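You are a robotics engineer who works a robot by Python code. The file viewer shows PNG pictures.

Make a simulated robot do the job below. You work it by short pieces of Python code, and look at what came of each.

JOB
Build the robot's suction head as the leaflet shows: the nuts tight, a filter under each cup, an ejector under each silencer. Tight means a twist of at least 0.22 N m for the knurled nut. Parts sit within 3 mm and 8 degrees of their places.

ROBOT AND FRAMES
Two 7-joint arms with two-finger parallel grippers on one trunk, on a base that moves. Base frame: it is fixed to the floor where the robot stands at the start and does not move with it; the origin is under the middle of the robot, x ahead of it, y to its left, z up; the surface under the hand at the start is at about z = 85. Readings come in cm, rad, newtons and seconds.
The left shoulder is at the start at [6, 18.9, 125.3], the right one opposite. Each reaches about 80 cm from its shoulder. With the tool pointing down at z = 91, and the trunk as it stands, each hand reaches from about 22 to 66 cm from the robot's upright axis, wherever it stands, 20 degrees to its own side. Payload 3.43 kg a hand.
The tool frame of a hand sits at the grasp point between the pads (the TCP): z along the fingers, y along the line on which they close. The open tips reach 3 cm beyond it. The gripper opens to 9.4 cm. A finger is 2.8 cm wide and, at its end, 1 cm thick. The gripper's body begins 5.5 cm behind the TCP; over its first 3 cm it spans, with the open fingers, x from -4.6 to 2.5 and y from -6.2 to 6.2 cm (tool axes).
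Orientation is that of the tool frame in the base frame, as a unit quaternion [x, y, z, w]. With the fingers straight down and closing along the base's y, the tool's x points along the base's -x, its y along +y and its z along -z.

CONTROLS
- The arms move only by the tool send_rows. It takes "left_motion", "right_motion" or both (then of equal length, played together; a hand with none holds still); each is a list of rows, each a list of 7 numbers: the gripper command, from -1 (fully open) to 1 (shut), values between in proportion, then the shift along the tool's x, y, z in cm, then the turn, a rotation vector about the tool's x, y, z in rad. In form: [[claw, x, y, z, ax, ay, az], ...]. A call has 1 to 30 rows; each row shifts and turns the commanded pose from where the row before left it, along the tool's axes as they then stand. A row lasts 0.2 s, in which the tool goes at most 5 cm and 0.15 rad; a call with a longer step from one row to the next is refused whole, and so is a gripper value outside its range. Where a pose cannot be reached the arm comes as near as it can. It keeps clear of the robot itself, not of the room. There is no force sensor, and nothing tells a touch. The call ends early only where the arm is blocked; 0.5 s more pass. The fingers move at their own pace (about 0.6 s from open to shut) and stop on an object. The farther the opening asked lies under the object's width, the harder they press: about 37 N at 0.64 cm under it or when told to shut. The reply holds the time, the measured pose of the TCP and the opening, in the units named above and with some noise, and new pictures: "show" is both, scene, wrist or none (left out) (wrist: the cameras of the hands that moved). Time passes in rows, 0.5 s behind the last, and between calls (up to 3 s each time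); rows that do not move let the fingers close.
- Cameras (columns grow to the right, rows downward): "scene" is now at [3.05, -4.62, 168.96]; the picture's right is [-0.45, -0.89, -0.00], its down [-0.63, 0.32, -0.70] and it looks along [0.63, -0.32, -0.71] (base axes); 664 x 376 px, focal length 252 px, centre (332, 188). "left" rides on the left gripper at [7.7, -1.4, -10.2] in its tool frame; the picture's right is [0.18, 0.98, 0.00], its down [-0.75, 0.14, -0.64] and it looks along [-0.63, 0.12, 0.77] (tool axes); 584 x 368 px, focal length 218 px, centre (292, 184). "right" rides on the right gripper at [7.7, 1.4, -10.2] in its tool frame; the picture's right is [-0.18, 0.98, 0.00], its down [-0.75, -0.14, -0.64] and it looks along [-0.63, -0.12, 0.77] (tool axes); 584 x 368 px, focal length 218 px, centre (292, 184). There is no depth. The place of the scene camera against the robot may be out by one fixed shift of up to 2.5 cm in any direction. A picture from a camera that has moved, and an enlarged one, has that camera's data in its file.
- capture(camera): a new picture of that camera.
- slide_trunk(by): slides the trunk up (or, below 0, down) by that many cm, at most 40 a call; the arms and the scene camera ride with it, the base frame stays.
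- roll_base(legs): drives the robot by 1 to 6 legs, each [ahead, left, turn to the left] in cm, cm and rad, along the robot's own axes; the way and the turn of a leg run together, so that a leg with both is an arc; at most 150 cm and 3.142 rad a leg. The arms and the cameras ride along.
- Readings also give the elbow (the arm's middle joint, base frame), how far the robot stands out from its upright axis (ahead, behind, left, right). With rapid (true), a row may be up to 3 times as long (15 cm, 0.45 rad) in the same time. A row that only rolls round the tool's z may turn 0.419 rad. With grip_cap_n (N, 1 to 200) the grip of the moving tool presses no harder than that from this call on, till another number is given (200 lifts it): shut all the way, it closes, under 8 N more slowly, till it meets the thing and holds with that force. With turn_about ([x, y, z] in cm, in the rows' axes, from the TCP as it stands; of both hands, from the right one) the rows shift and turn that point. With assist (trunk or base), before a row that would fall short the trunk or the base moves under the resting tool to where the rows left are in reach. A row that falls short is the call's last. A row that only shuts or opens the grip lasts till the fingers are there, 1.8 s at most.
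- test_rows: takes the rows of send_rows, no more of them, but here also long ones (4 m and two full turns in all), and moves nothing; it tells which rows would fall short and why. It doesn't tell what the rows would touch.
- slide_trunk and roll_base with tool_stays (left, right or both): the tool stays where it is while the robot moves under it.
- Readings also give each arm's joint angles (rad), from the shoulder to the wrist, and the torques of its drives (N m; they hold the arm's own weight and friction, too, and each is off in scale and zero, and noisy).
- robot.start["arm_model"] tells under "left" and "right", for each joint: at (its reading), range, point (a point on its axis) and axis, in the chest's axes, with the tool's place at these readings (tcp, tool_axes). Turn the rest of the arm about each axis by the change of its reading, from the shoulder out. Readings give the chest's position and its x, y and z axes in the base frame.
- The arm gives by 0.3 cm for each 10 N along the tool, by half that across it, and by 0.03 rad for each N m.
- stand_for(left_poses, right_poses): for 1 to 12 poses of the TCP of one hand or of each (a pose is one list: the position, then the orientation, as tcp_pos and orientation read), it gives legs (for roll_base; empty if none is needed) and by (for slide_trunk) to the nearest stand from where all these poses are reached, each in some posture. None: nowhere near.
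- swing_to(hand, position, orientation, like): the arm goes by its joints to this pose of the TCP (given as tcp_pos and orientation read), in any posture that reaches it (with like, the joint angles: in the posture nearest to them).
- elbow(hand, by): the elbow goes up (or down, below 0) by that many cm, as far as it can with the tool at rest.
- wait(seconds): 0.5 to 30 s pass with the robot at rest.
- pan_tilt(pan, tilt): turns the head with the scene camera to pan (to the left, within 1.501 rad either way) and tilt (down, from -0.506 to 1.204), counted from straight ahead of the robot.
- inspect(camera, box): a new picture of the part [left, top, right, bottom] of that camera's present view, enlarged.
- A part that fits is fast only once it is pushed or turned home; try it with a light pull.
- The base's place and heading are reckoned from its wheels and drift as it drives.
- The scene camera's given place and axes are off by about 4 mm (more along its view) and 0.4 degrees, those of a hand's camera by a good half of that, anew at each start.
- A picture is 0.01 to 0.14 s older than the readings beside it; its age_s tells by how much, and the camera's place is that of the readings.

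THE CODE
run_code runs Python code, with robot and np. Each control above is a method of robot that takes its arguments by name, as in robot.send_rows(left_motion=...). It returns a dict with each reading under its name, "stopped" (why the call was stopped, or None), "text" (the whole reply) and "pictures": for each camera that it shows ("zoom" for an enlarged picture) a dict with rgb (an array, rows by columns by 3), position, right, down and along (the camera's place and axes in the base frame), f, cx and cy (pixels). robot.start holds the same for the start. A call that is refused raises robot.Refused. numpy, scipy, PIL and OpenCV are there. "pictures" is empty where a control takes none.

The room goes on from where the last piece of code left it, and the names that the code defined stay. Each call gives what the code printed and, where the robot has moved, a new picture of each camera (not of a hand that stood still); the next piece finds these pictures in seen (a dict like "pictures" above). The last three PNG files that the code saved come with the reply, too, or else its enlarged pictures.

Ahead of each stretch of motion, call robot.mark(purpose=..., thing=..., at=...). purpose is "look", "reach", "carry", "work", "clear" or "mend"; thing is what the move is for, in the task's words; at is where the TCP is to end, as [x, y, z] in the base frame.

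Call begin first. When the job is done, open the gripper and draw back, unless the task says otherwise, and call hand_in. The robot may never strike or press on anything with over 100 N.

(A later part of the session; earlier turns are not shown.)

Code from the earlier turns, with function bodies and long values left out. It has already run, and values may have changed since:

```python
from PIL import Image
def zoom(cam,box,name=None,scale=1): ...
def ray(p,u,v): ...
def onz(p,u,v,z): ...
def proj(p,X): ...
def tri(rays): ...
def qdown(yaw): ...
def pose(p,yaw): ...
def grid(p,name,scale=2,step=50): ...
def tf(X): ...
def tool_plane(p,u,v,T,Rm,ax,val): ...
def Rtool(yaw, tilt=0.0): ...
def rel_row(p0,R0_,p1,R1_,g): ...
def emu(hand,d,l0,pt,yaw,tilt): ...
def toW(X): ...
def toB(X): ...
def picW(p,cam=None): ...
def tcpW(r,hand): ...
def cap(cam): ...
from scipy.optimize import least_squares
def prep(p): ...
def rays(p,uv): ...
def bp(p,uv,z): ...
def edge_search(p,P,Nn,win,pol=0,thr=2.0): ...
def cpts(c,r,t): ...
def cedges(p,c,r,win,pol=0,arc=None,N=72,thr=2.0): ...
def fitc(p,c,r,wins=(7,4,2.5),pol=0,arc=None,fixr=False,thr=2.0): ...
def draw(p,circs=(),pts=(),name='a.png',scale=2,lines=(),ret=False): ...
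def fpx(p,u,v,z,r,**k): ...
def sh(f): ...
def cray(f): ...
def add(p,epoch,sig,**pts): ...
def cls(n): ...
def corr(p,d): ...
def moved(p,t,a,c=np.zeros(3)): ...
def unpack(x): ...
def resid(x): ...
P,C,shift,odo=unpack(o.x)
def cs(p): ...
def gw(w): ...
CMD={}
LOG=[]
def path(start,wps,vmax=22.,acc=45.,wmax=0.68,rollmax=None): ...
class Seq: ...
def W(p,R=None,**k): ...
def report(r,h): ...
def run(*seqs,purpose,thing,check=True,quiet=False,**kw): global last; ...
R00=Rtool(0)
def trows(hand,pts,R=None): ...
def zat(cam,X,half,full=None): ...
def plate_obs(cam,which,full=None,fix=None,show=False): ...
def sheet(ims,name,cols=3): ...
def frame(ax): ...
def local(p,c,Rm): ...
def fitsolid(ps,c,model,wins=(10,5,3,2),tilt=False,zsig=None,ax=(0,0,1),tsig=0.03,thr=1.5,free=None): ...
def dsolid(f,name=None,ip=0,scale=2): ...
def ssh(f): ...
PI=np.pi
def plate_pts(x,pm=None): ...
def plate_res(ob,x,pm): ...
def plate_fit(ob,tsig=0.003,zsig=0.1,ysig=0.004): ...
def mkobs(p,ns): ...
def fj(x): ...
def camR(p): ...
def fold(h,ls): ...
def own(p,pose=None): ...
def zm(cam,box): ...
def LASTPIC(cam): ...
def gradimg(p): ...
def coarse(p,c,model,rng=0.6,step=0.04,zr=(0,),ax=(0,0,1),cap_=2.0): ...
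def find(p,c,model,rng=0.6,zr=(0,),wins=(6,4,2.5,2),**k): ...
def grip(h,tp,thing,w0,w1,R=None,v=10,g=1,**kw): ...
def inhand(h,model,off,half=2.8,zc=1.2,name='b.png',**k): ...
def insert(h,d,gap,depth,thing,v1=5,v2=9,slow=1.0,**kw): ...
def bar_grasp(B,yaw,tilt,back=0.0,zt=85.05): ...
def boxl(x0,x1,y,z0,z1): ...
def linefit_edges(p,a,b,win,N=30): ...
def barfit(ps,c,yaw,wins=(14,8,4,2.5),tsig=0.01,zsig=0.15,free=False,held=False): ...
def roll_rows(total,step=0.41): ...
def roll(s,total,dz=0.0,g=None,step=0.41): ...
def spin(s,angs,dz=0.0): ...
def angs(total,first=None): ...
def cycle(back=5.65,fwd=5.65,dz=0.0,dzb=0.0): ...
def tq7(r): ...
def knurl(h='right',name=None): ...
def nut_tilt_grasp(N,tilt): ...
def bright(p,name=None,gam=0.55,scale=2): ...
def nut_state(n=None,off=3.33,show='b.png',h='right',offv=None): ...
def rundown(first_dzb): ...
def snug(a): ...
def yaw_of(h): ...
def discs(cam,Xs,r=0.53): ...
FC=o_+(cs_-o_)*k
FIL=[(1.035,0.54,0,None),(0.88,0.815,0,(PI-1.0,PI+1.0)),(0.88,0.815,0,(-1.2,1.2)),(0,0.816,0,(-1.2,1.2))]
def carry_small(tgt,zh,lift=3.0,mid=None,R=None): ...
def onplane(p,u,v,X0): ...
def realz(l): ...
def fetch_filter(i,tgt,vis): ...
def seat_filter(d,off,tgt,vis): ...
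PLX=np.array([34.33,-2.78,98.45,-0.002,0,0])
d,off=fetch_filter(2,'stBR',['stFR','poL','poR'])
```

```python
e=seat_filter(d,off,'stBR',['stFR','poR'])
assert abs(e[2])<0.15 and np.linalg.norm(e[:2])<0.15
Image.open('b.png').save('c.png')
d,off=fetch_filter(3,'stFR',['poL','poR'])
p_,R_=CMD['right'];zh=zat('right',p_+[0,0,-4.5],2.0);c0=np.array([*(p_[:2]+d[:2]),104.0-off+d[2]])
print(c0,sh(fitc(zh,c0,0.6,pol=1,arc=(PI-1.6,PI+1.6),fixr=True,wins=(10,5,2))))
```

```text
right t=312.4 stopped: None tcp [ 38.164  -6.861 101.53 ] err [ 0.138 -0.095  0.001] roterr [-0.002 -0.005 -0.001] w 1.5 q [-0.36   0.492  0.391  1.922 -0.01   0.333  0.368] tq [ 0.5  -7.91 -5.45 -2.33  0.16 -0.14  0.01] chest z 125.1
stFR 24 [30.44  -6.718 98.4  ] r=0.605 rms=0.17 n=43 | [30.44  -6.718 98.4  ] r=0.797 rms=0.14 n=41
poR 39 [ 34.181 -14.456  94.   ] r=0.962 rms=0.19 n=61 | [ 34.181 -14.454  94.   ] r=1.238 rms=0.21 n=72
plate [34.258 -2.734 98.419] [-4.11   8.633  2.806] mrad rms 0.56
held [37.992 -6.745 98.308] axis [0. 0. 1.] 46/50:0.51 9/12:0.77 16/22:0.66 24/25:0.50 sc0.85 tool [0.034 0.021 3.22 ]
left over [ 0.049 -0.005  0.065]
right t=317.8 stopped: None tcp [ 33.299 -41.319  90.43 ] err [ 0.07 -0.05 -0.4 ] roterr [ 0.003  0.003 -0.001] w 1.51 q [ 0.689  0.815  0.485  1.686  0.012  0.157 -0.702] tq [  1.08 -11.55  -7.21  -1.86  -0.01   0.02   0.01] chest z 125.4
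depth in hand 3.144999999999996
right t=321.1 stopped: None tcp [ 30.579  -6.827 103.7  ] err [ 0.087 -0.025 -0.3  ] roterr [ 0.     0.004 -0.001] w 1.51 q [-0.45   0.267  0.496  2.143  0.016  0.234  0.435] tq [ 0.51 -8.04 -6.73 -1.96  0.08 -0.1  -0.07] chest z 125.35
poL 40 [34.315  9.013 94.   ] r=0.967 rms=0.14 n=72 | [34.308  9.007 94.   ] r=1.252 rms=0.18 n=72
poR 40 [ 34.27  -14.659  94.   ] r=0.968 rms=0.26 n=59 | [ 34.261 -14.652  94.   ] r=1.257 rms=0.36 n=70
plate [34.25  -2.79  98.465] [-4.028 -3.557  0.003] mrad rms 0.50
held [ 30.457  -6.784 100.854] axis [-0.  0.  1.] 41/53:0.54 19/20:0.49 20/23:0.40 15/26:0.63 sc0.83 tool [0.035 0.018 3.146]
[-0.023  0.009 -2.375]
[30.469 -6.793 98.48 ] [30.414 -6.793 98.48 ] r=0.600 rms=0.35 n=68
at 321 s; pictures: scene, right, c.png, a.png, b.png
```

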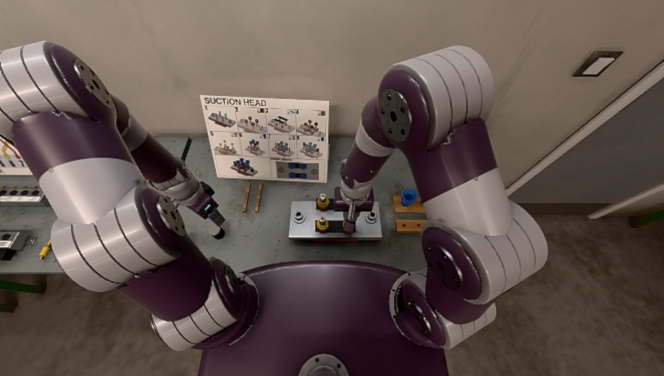

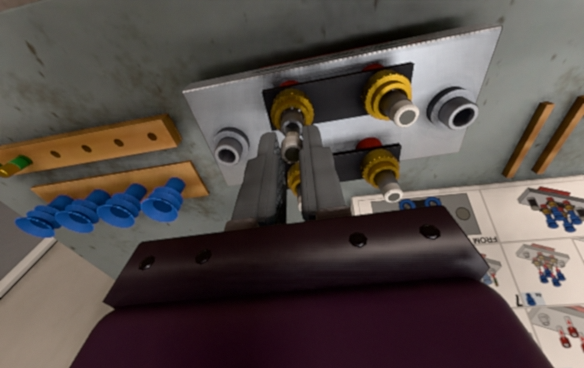

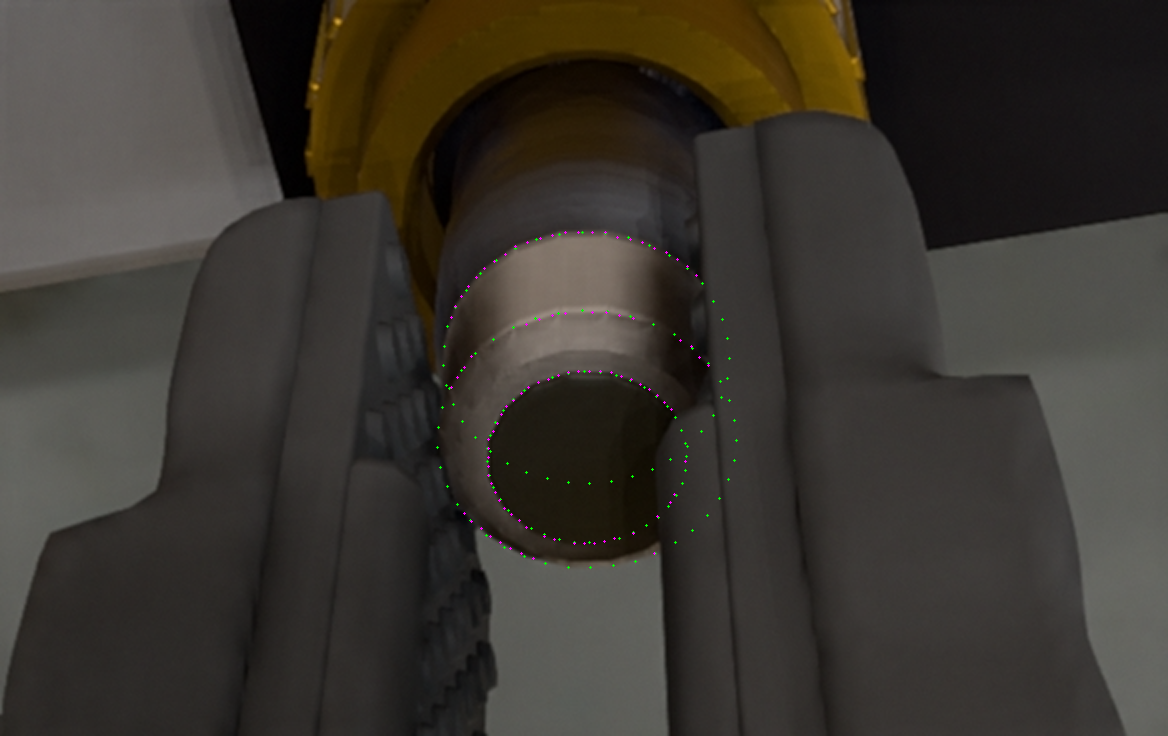

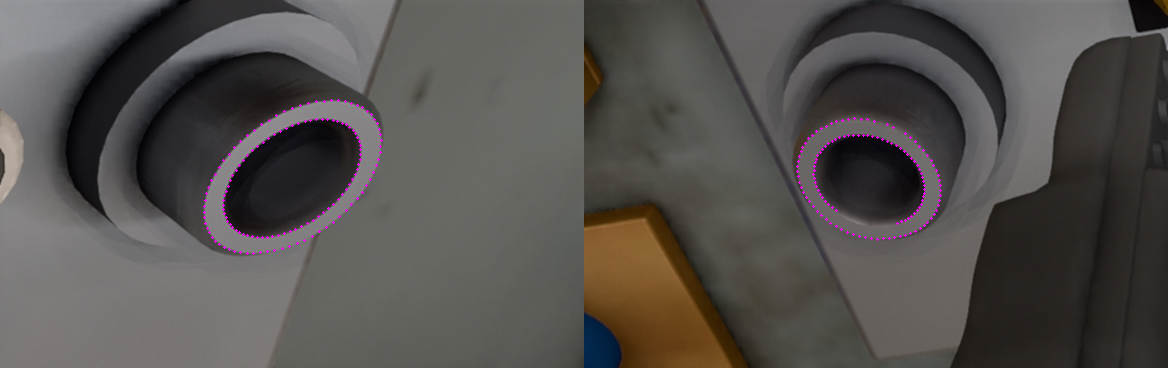

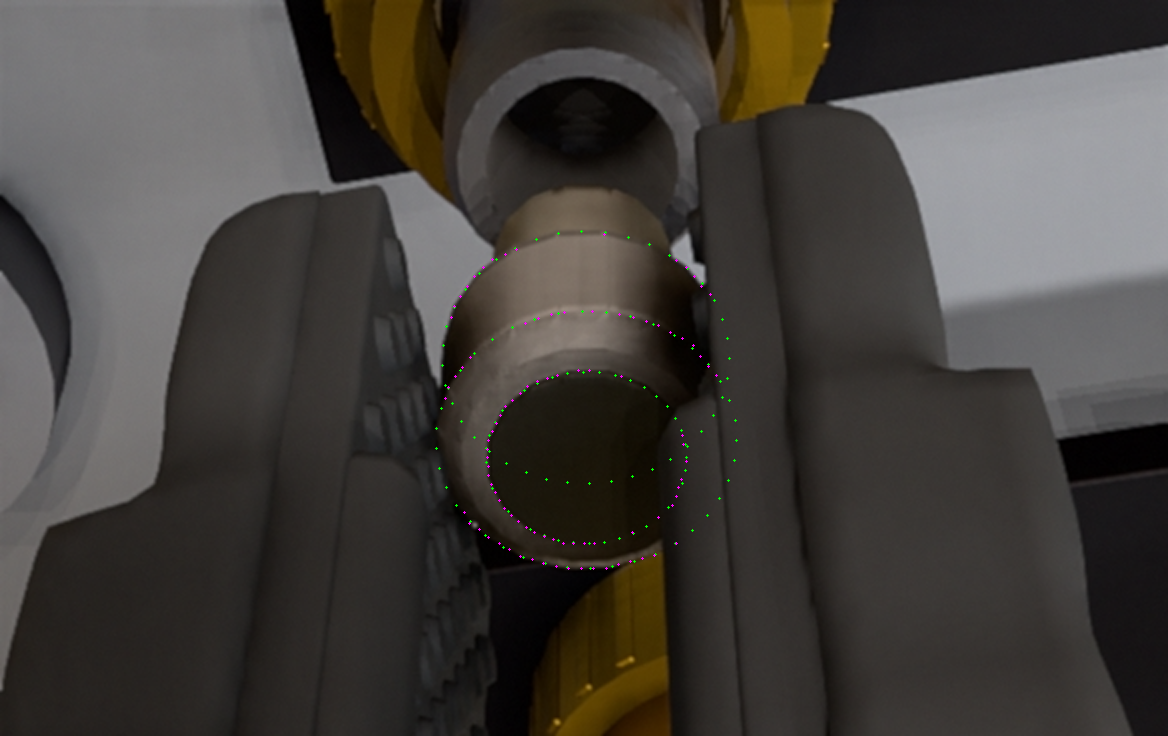

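```python
e=seat_filter(d+[-0.015,0,0],off,'stFR',['poL','poR'])
zc=zat('right',np.array([42.4,-28.2,89.3]),4.5);bright(zc,'a.png',gam=0.7)
zc2=zat('right',np.array([42.4,-46,89.3]),7);bright(zc2,'c.png',gam=0.7)
```

```text
right t=322.5 stopped: None tcp [ 30.666  -6.713 101.54 ] err [0.208 0.081 0.195] roterr [ 0.001 -0.008  0.001] w 1.51 q [-0.454  0.332  0.538  2.114 -0.014  0.152  0.468] tq [ 0.3  -6.47 -4.04 -1.56  0.09 -0.12  0.01] chest z 125.39
poL 40 [34.054  8.765 94.   ] r=0.948 rms=0.26 n=72 | [34.049  8.76  94.   ] r=1.225 rms=0.19 n=71
poR 39 [ 33.997 -14.466  94.   ] r=0.949 rms=0.30 n=56 | [ 33.985 -14.459  94.   ] r=1.231 rms=0.34 n=63
plate [34.196 -2.788 98.125] [-3.764 -1.642  0.002] mrad rms 0.52
held [30.424 -6.78  98.202] axis [0. 0. 1.] 53/56:0.56 17/20:0.54 18/23:0.64 24/27:0.52 sc0.88 tool [0.033 0.014 3.143]
left over [-0.043  0.006 -0.071]
at 323 s; pictures: scene, right, b.png, a.png, c.png
```

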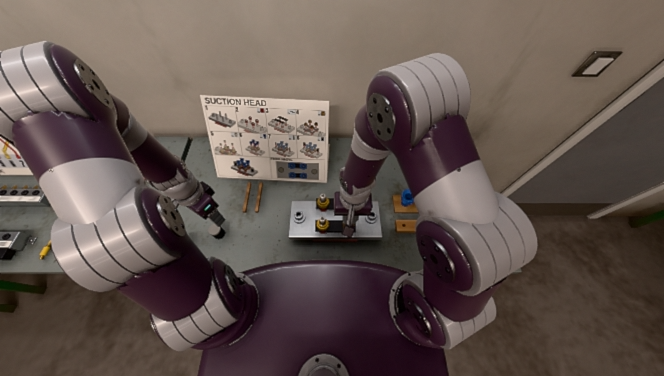

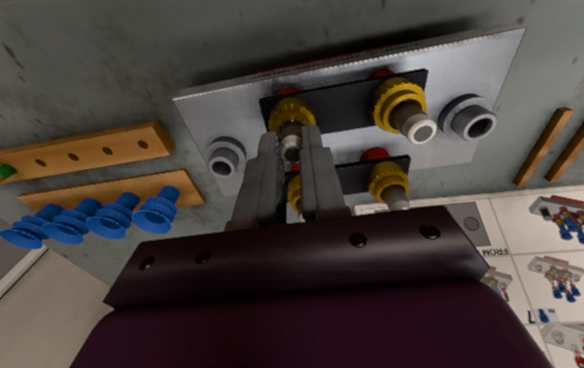

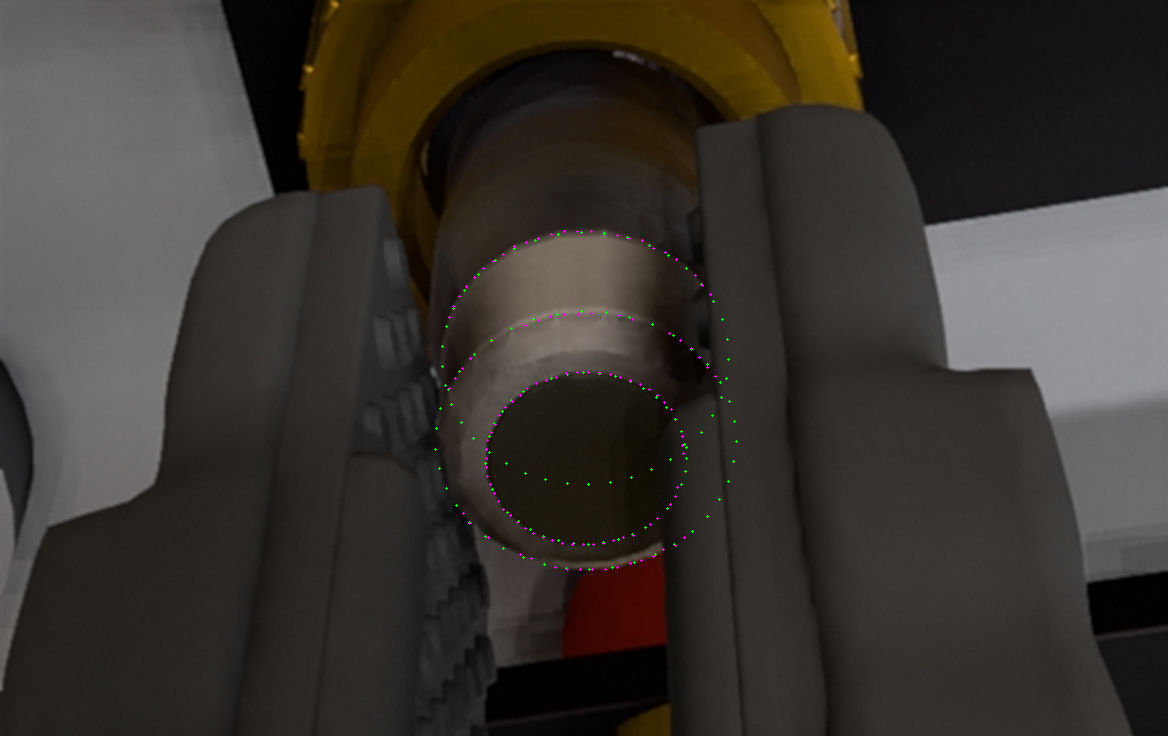

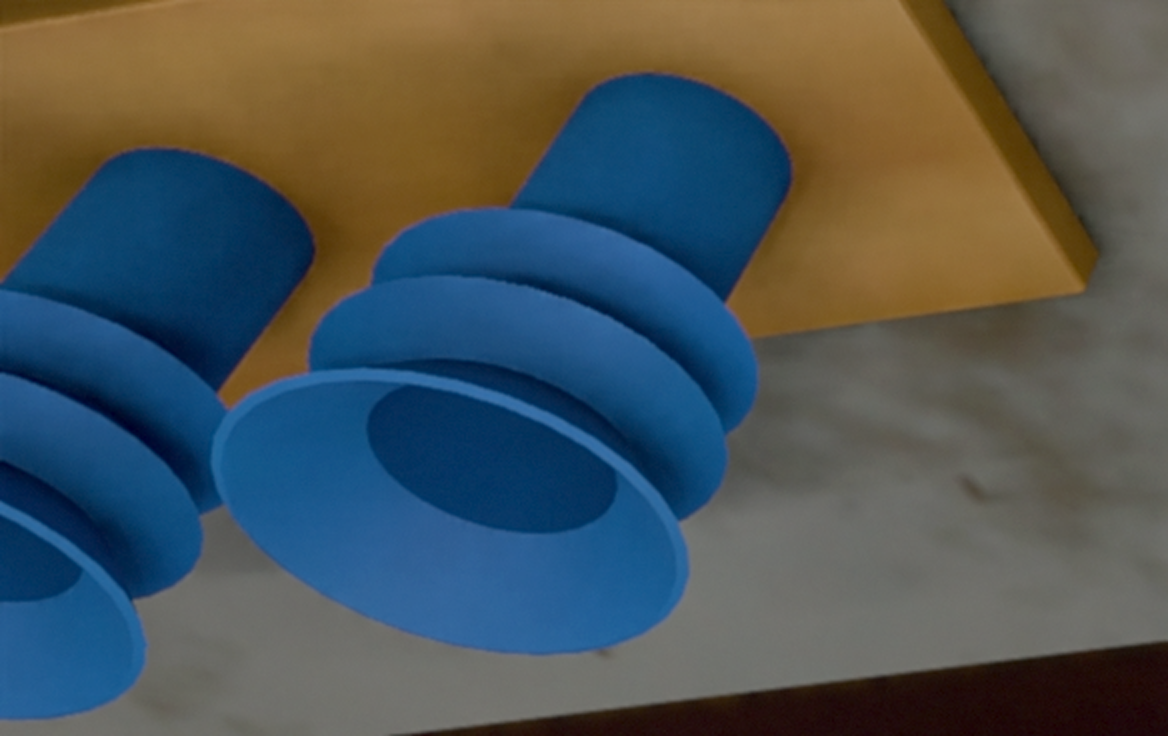

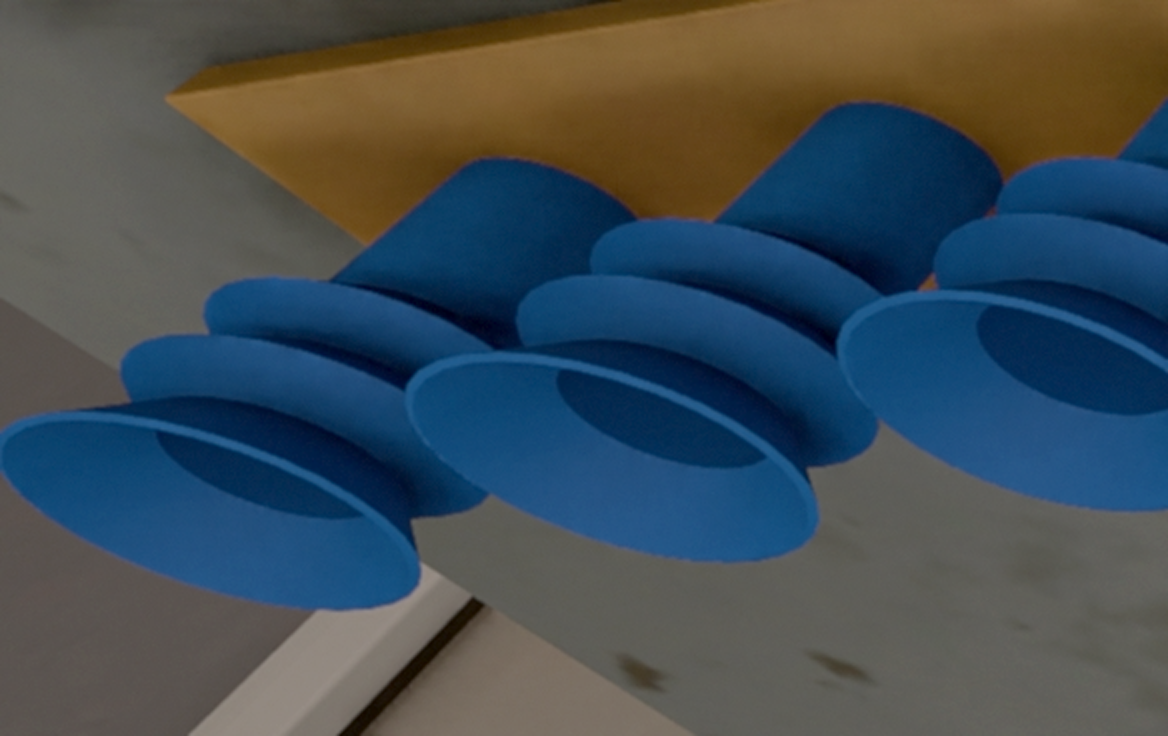

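```python
CUP=[(6.2,2.45,0,(PI-1.6,PI+1.6)),(6.2,2.33,0,None),(5.1,1.35,0,(PI-1.6,PI+1.6)),(4.5,2.15,0,(-1.5,1.5)),(3.45,2.1,0,(-1.5,1.5)),(0,1.3,0,(-1.3,1.3))]
c0=np.array([42.2,-28.2,85.7])
c1,sc=coarse(zc,c0,CUP[:2],rng=0.6);print(c1,sc)
q=local(zc,c1,np.eye(3));draw(q,[([0,0,m[0]],m[1]) for m in CUP],name='a.png')
```

```text
[ 42.16 -28.4   85.7 ] 0.9008888254668249
at 323 s; pictures: a.png
```

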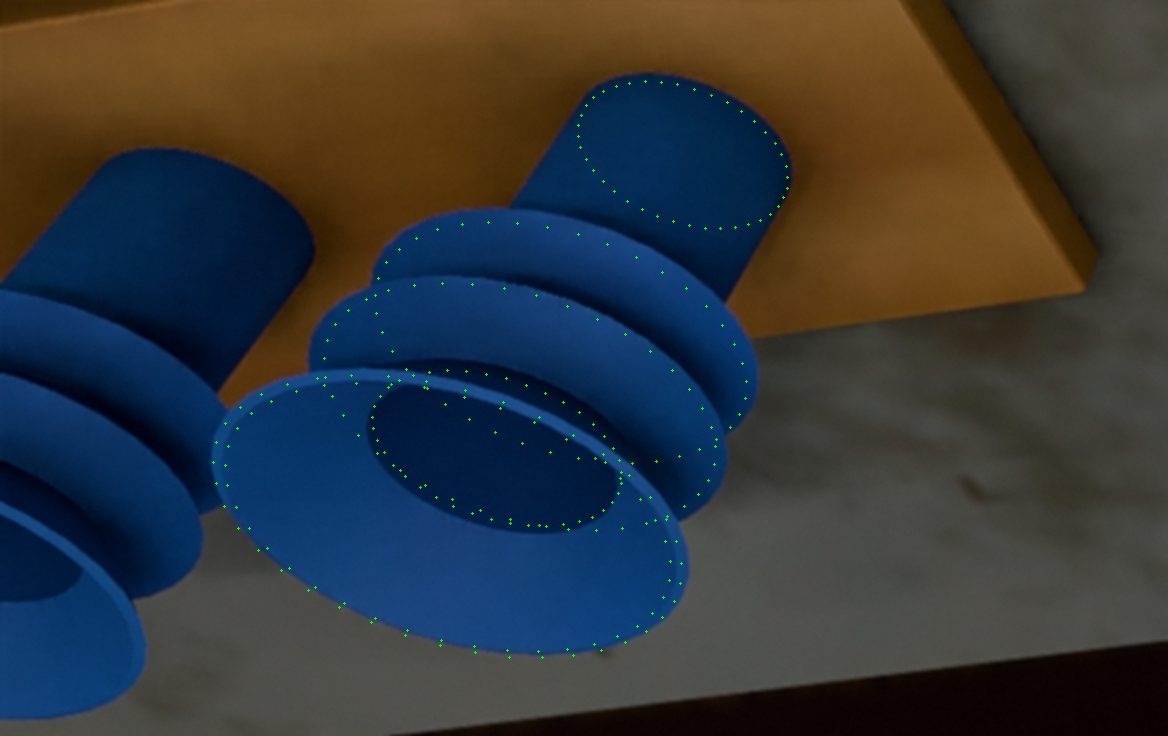

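```python
CUP=[(6.2,2.46,0,(PI-1.6,PI+1.6)),(6.2,2.33,0,(-1.5,1.5)),(5.2,1.35,0,(PI-1.6,PI+1.6)),(4.5,2.25,0,(-1.5,1.5)),(3.35,2.17,0,(-1.5,1.5)),(-0.1,1.3,0,(-1.3,1.3))]
f=fitsolid(zc,c1,CUP,wins=(5,4,3,2),zsig=0.01,free=[(0,1),(1,1),(2,0),(2,1),(3,0),(3,1),(4,0),(4,1),(5,0),(5,1)]);print(ssh(f),np.array([m[:2] for m in f['model']]));dsolid(f,'a.png')
zb_=f['model'][5][0];CUP=[(m[0]-zb_,m[1],m[2],m[3]) for m in f['model']];print(np.array([m[:2] for m in CUP]))
run(Seq('right').hold(1,g=gw(3.4)),purpose='clear',thing='filter',quiet=True,grip_cap_n=200)
p_,R_=CMD['right'];CP=[np.array([42.3,-28.25-7*i,85.9]) for i in range(4)];RC=Rtool(0.8)
s=Seq('right').go(W(p_+[0,0,3.4],b=1.2,v=14),W([40.5,-24,104.5],Rtool(0.65),b=5,g=gw(6.4)),W(np.r_[CP[0][:2],100],RC,b=2),W(np.r_[CP[0][:2],97],v=12))
r=run(s,purpose='reach',thing='cup')
z=zat('right',CP[0]+[0,0,4],4.0);grid(z,'b.png')
```

```text
[ 42.078 -28.317  85.7  ] axis [0. 0. 1.] 38/38:0.22 21/26:0.57 38/38:0.17 36/36:0.40 36/36:0.19 31/31:0.40 [[6.2   2.484]
 [6.2   2.273]
 [5.297 1.343]
 [4.589 2.277]
 [3.383 2.173]
 [0.025 1.342]]
[[6.175 2.484]
 [6.175 2.273]
 [5.272 1.343]
 [4.565 2.277]
 [3.358 2.173]
 [0.    1.342]]
right t=326.2 stopped: None tcp [ 42.561 -28.162  96.64 ] err [ 0.261  0.088 -0.36 ] roterr [-0.002 -0.004 -0.004] w 6.41 q [ 0.251  0.665  0.449  1.703 -0.002  0.318 -1.049] tq [  0.38 -12.92  -8.2   -2.54   0.04  -0.04   0.04] chest z 125.39
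at 326 s; pictures: scene, right, a.png, b.png
```

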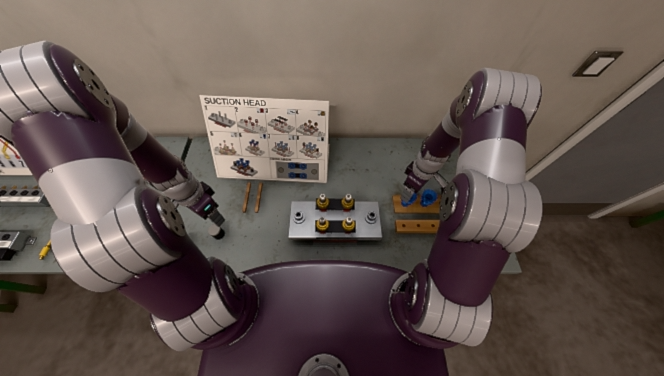

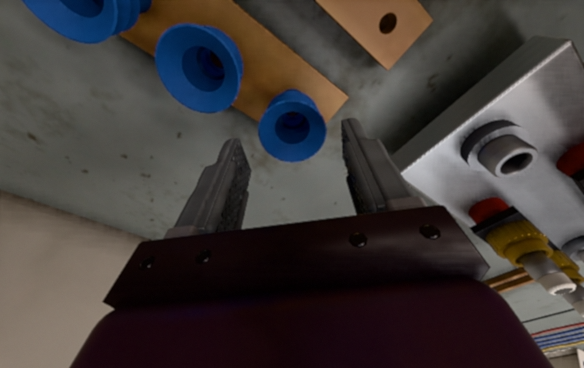

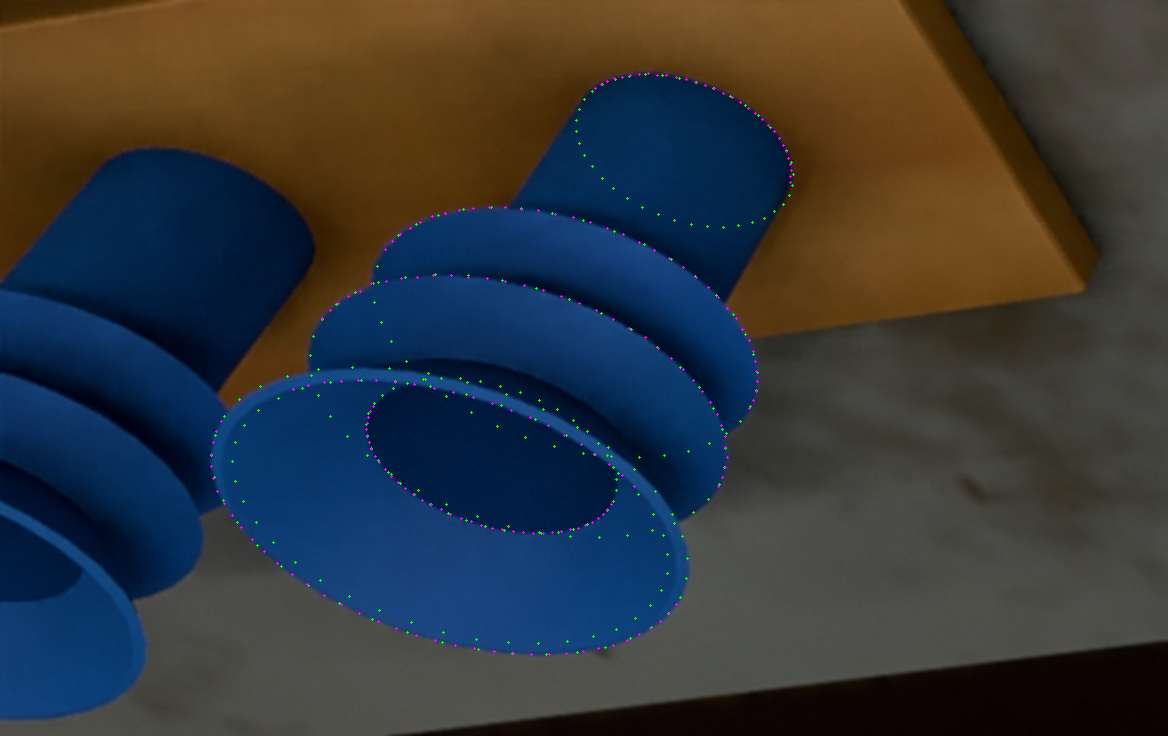

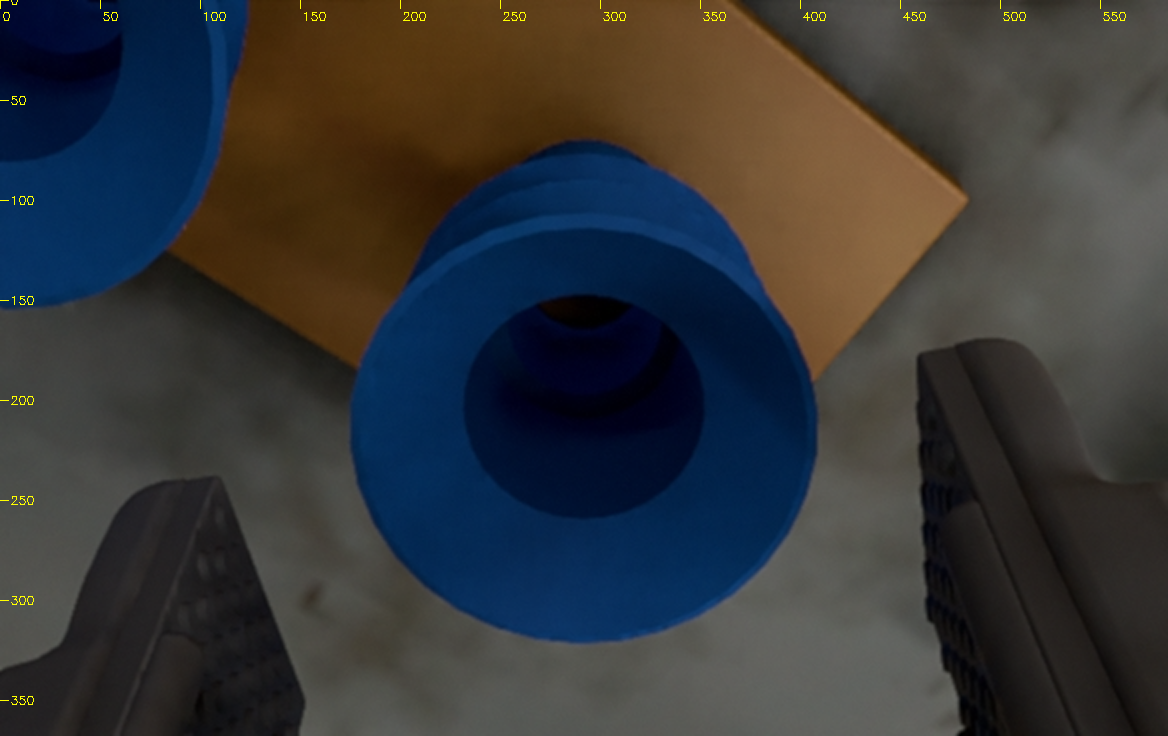

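```python
z2=zat('right',CP[1]+[0,0,5.5],3.6)
fa=fitc(z,coarse(z,CP[0]+[0,0,6.4],[(0,2.48,0,None)])[0],2.48,arc=None,wins=(4,3,2));fb_=fitc(z2,coarse(z2,CP[1]+[0,0,6.4],[(0,2.48,0,None)])[0],2.48,wins=(4,3,2));print(sh(fa),sh(fb_))
k=7.0/np.linalg.norm(fa['c']-fb_['c']);o_=z['position'];ca=o_+(fa['c']-o_)*k;cb=o_+(fb_['c']-o_)*k;print(k,ca,cb,fa['r']*k,fb_['r']*k)
CUP2=[(6.175,fa['r']*k,0,None),(5.27,1.343,0,None),(3.36,2.173,0,(-0.9,0.9)),(0,1.342,0,(-0.6,0.6)),(6.175,2.33,0,(-1.0,1.0))]
f=fitsolid(z,ca-[0,0,6.175],CUP2,wins=(5,3,2),zsig=0.005,free=[(1,0),(1,1),(2,1),(3,1),(4,1)]);print(ssh(f),np.array([m[:2] for m in f['model']]));dsolid(f,'a.png')
```

```text
[ 42.175 -28.346  92.3  ] r=2.491 rms=0.30 n=71 [ 42.245 -35.384  92.3  ] r=2.421 rms=0.38 n=55
0.9944941236030996 [ 42.142 -28.369  92.381] [ 42.211 -35.369  92.381] 2.4768289273393016 2.407229848070836
[ 42.143 -28.369  86.205] axis [ 0. -0.  1.] 59/59:0.22 60/60:0.15 20/20:0.30 14/14:0.27 23/23:0.25 [[6.175 2.477]
 [5.303 1.332]
 [3.36  2.177]
 [0.    1.328]
 [6.175 2.341]]
at 326 s; pictures: a.png
```

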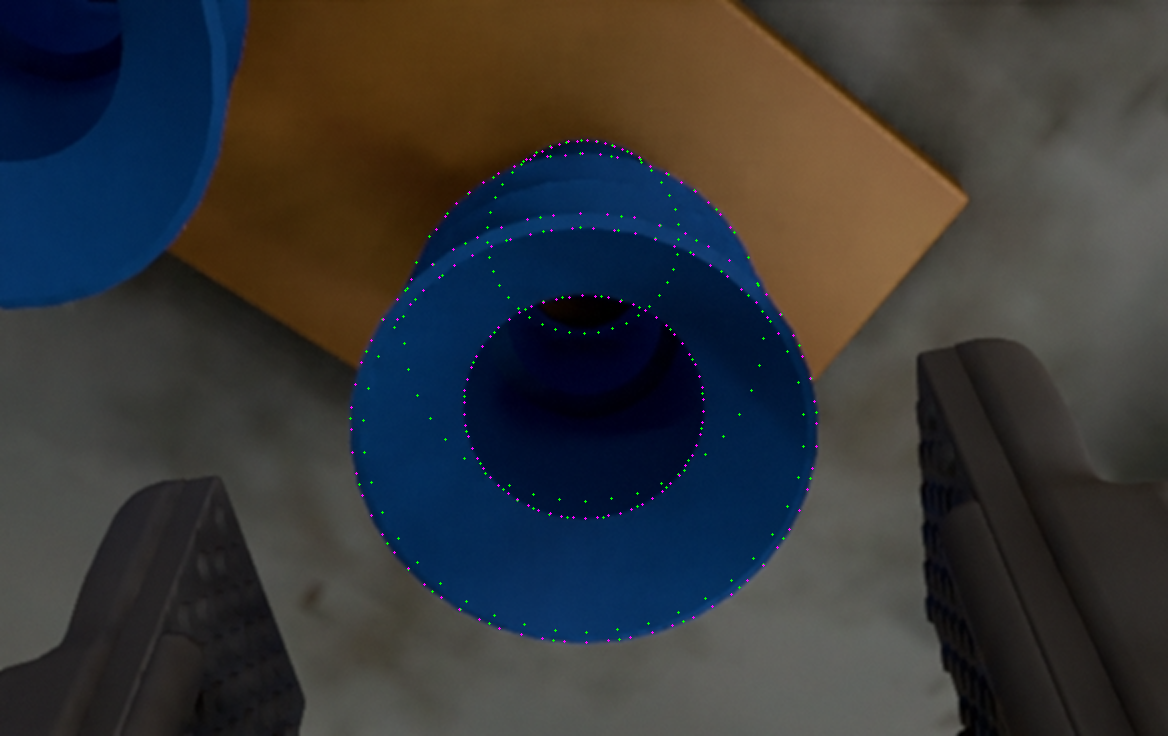

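```python
CUP2=[tuple(m) for m in f['model']];CZ=92.38
grip('right',[f['c'][0],f['c'][1],CZ+1.2],'cup',4.2,5.2,v=8)
def carry_cup(tgt,zh=108.2):
    p_,R_=CMD['right'];tg=np.r_[tgt[:2],zh];u=(tg-p_)[:2];u/=np.linalg.norm(u)
    return Seq('right').go(W(p_+[0,0,10],b=3,v=14),W(np.r_[p_[:2]+u*8,zh+1.8],Rtool(0.55),b=6),W(tg+[0,0,1.8],R00,b=1.5),W(tg,v=8))
r=run(carry_cup(P['stBL']+[-0.05,0,0]),purpose='carry',thing='cup')
ob=plate_obs('right',['poL','poR'],show='a.png');pts,x=plate_fit(ob,zsig=0.3)
f=inhand('right',CUP2,[0,0,7.375],half=3.6,zc=4.5,rng=0.4,zsig=0.1,tilt=True,tsig=0.05);print(pts['stBL']-f['c'])
```

```text
right t=328.2 stopped: None tcp [ 42.318 -28.293  93.21 ] err [ 0.175  0.076 -0.37 ] roterr [-0.001  0.001 -0.002] w 4.78 q [ 0.255  0.757  0.473  1.648 -0.005  0.264 -1.047] tq [  0.26 -12.84  -8.17  -2.23   0.01   0.11   0.08] chest z 125.39
right t=331.4 stopped: None tcp [ 38.295   1.532 107.87 ] err [ 0.177  0.3   -0.33 ] roterr [ 0.003 -0.003  0.001] w 4.78 q [-0.559  0.41   0.358  1.784  0.002  0.585  0.553] tq [  0.08 -11.39  -8.52  -3.48   0.1   -0.03   0.06] chest z 125.41
poL 40 [34.275  8.915 94.   ] r=0.969 rms=0.09 n=72 | [34.274  8.912 94.   ] r=1.260 rms=0.10 n=72
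poR 37 [ 34.152 -14.848  94.   ] r=0.966 rms=0.48 n=64 | [ 34.158 -14.846  94.   ] r=1.261 rms=0.29 n=56
plate [34.187 -2.968 98.588] [-4.343  4.353 -0.003] mrad rms 0.40
held [ 38.112   1.256 100.876] axis [-0.002 -0.001  1.   ] 56/56:0.37 60/60:0.16 21/21:0.44 13/14:0.17 24/24:0.36 sc0.97 tool [0.006 0.023 7.324]
[-0.108 -0.24  -2.271]
at 331 s; pictures: scene, right, a.png, b.png
```

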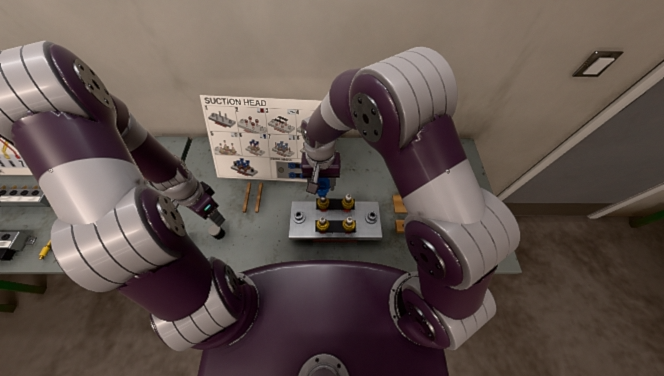

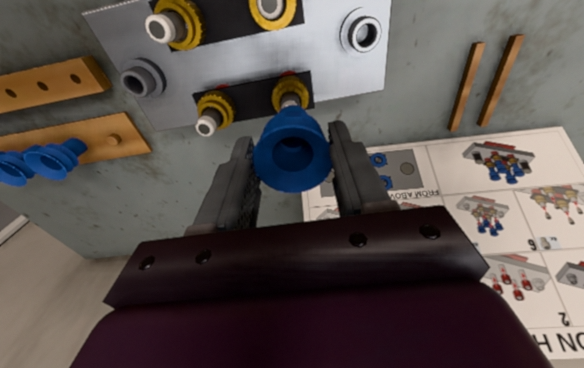

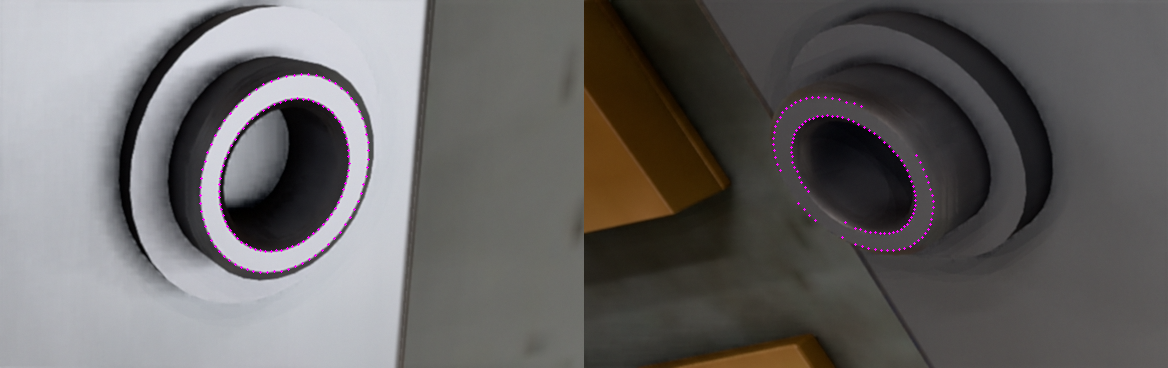

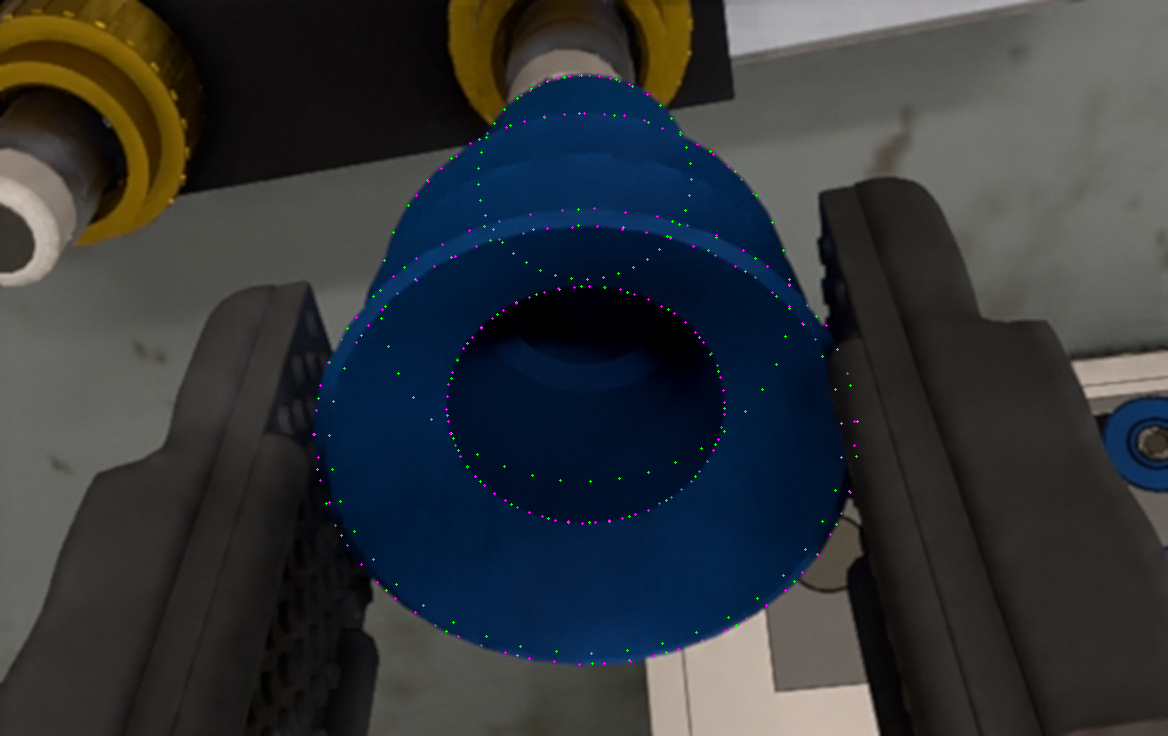

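```python
def feat_obs(cam,which,show=None):
    """which: names poL/poR/stXX/fiXX. returns list of (name,zoom,[(E,r,dz)])"""
    out=[];ims=[];PP=plate_pts(PLX)
    for n in which:
        key='st'+n[2:] if n[:2] in('fi','cu') else n
        cs__={'po':[(0,0.953,1),(0,1.25,-1)],'st':[(0,0.6,1),(0,0.8,-1)],'fi':[(1.035,0.54,1)],'cu':[(CUPZ+5.3,1.332,0),(CUPZ+6.175,2.477,0)]}[n[:2]]
        X=PP[key];zz=zat(cam,X+[0,0,cs__[0][0]],{'po':2.0,'st':1.7,'fi':1.5,'cu':3.6}[n[:2]])
        c,sc=coarse(zz,X,[(dz,r_,0,None) for dz,r_,_ in cs__],rng=0.5,step=0.03);Es=[];txt=''
        for dz,r_,pol in cs__:
            ff=fitc(zz,c+[0,0,dz],r_,pol=pol,wins=(4,2.5,2));txt+=sh(ff)+' | '
            if ff['n']>=25 and abs(ff['r']/r_-1)<0.045 and ff['rms']<0.42: Es.append((ff['E'],r_,dz))
        print(n,'%.2f'%sc,txt,len(Es));out.append((key,zz,Es));ims.append(draw(zz,pts=[e[0] for e in Es],scale=1,ret=True))
    if show: sheet(ims,show)
    return out
CUPZ=-1.7
def feat_fit(ob,tsig=0.003,zsig=0.3,ysig=0.003):
    def res(x):
        pts=plate_pts(x);out=[]
        for n,zz,Es in ob:
            X=pts[n];sc=zz['f']/np.linalg.norm(X-zz['position'])
            for E,r_,dz in Es: out.append((np.linalg.norm(bp(zz,E,X[2]+dz)[:,:2]-X[:2],axis=1)-r_)*sc)
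        return np.concatenate(out)
    o=least_squares(lambda x:np.r_[res(x)/3,(x[2]-PLX[2])/zsig*0.25,(x[3]-PLX[3])/ysig*0.25,x[4:6]/tsig*0.25],PLX,loss='soft_l1',f_scale=0.3)
    print('plate',o.x[:3],o.x[3:]*1000,'mrad rms %.2f'%np.sqrt((res(o.x)**2).mean()));return plate_pts(o.x),o.x
ob=feat_obs('right',['poL','poR','fiBR','fiFR'],show='a.png');pts,x=feat_fit(ob);d=pts['stBL']-f['c'];print(d)
p_,R_=CMD['right'];b=p_+[d[0]*0.9,d[1]*0.9,0]
r=run(Seq('right').go(W(b-[0,0,0.55],b=0.2,v=3),W(b+[0,0,d[2]+0.1],v=2.5)),purpose='carry',thing='cup')
ob=feat_obs('right',['poL','poR','fiBR','fiFR']);pts,x=feat_fit(ob)
f=inhand('right',CUP2,[0,0,7.33],half=3.6,zc=4.5,rng=0.4,zsig=0.3,tilt=True,tsig=0.05);print(pts['stBL']-f['c'])
```

```text
poL 1.00 [34.267  8.903 94.05 ] r=0.967 rms=0.10 n=72 | [34.265  8.9   94.05 ] r=1.258 rms=0.11 n=72 |  2
poR 0.90 [ 34.14  -14.807  94.05 ] r=0.958 rms=0.56 n=71 | [ 34.151 -14.812  94.05 ] r=1.258 rms=0.32 n=56 |  1
fiBR 1.00 [38.003 -6.999 99.485] r=0.545 rms=0.22 n=72 |  1
fiFR 1.00 [30.399 -6.962 99.485] r=0.547 rms=0.24 n=72 |  1
plate [34.206 -2.93  98.55 ] [-5.053  0.348  3.258] mrad rms 0.59
[-0.086 -0.205 -2.338]
right t=333.4 stopped: None tcp [ 38.162   1.088 105.79 ] err [ 0.122  0.041 -0.172] roterr [ 0.003 -0.003  0.001] w 4.78 q [-0.553  0.447  0.387  1.778  0.002  0.522  0.548] tq [  0.14 -11.74  -8.76  -3.56  -0.02   0.04   0.05] chest z 125.41
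poL 1.00 [34.297  9.009 94.05 ] r=0.970 rms=0.10 n=72 | [34.296  9.005 94.05 ] r=1.258 rms=0.11 n=72 |  2
poR 0.84 [ 34.17  -14.728  94.05 ] r=0.950 rms=0.44 n=58 | [ 34.185 -14.74   94.05 ] r=1.262 rms=0.29 n=50 |  1
fiBR 1.00 [38.051 -6.918 99.485] r=0.547 rms=0.26 n=72 |  1
fiFR 1.00 [30.428 -6.883 99.485] r=0.550 rms=0.29 n=72 |  1
plate [34.235 -2.833 98.57 ] [-4.932  0.155  3.784] mrad rms 0.64
held [37.989  1.068 98.664] axis [0.003 0.    1.   ] 58/58:0.38 60/60:0.25 20/20:0.49 14/14:0.17 24/24:0.31 sc0.95 tool [0.052 0.02  7.299]
[ 0.067  0.08  -0.108]
at 333 s; pictures: scene, right, a.png, b.png
```

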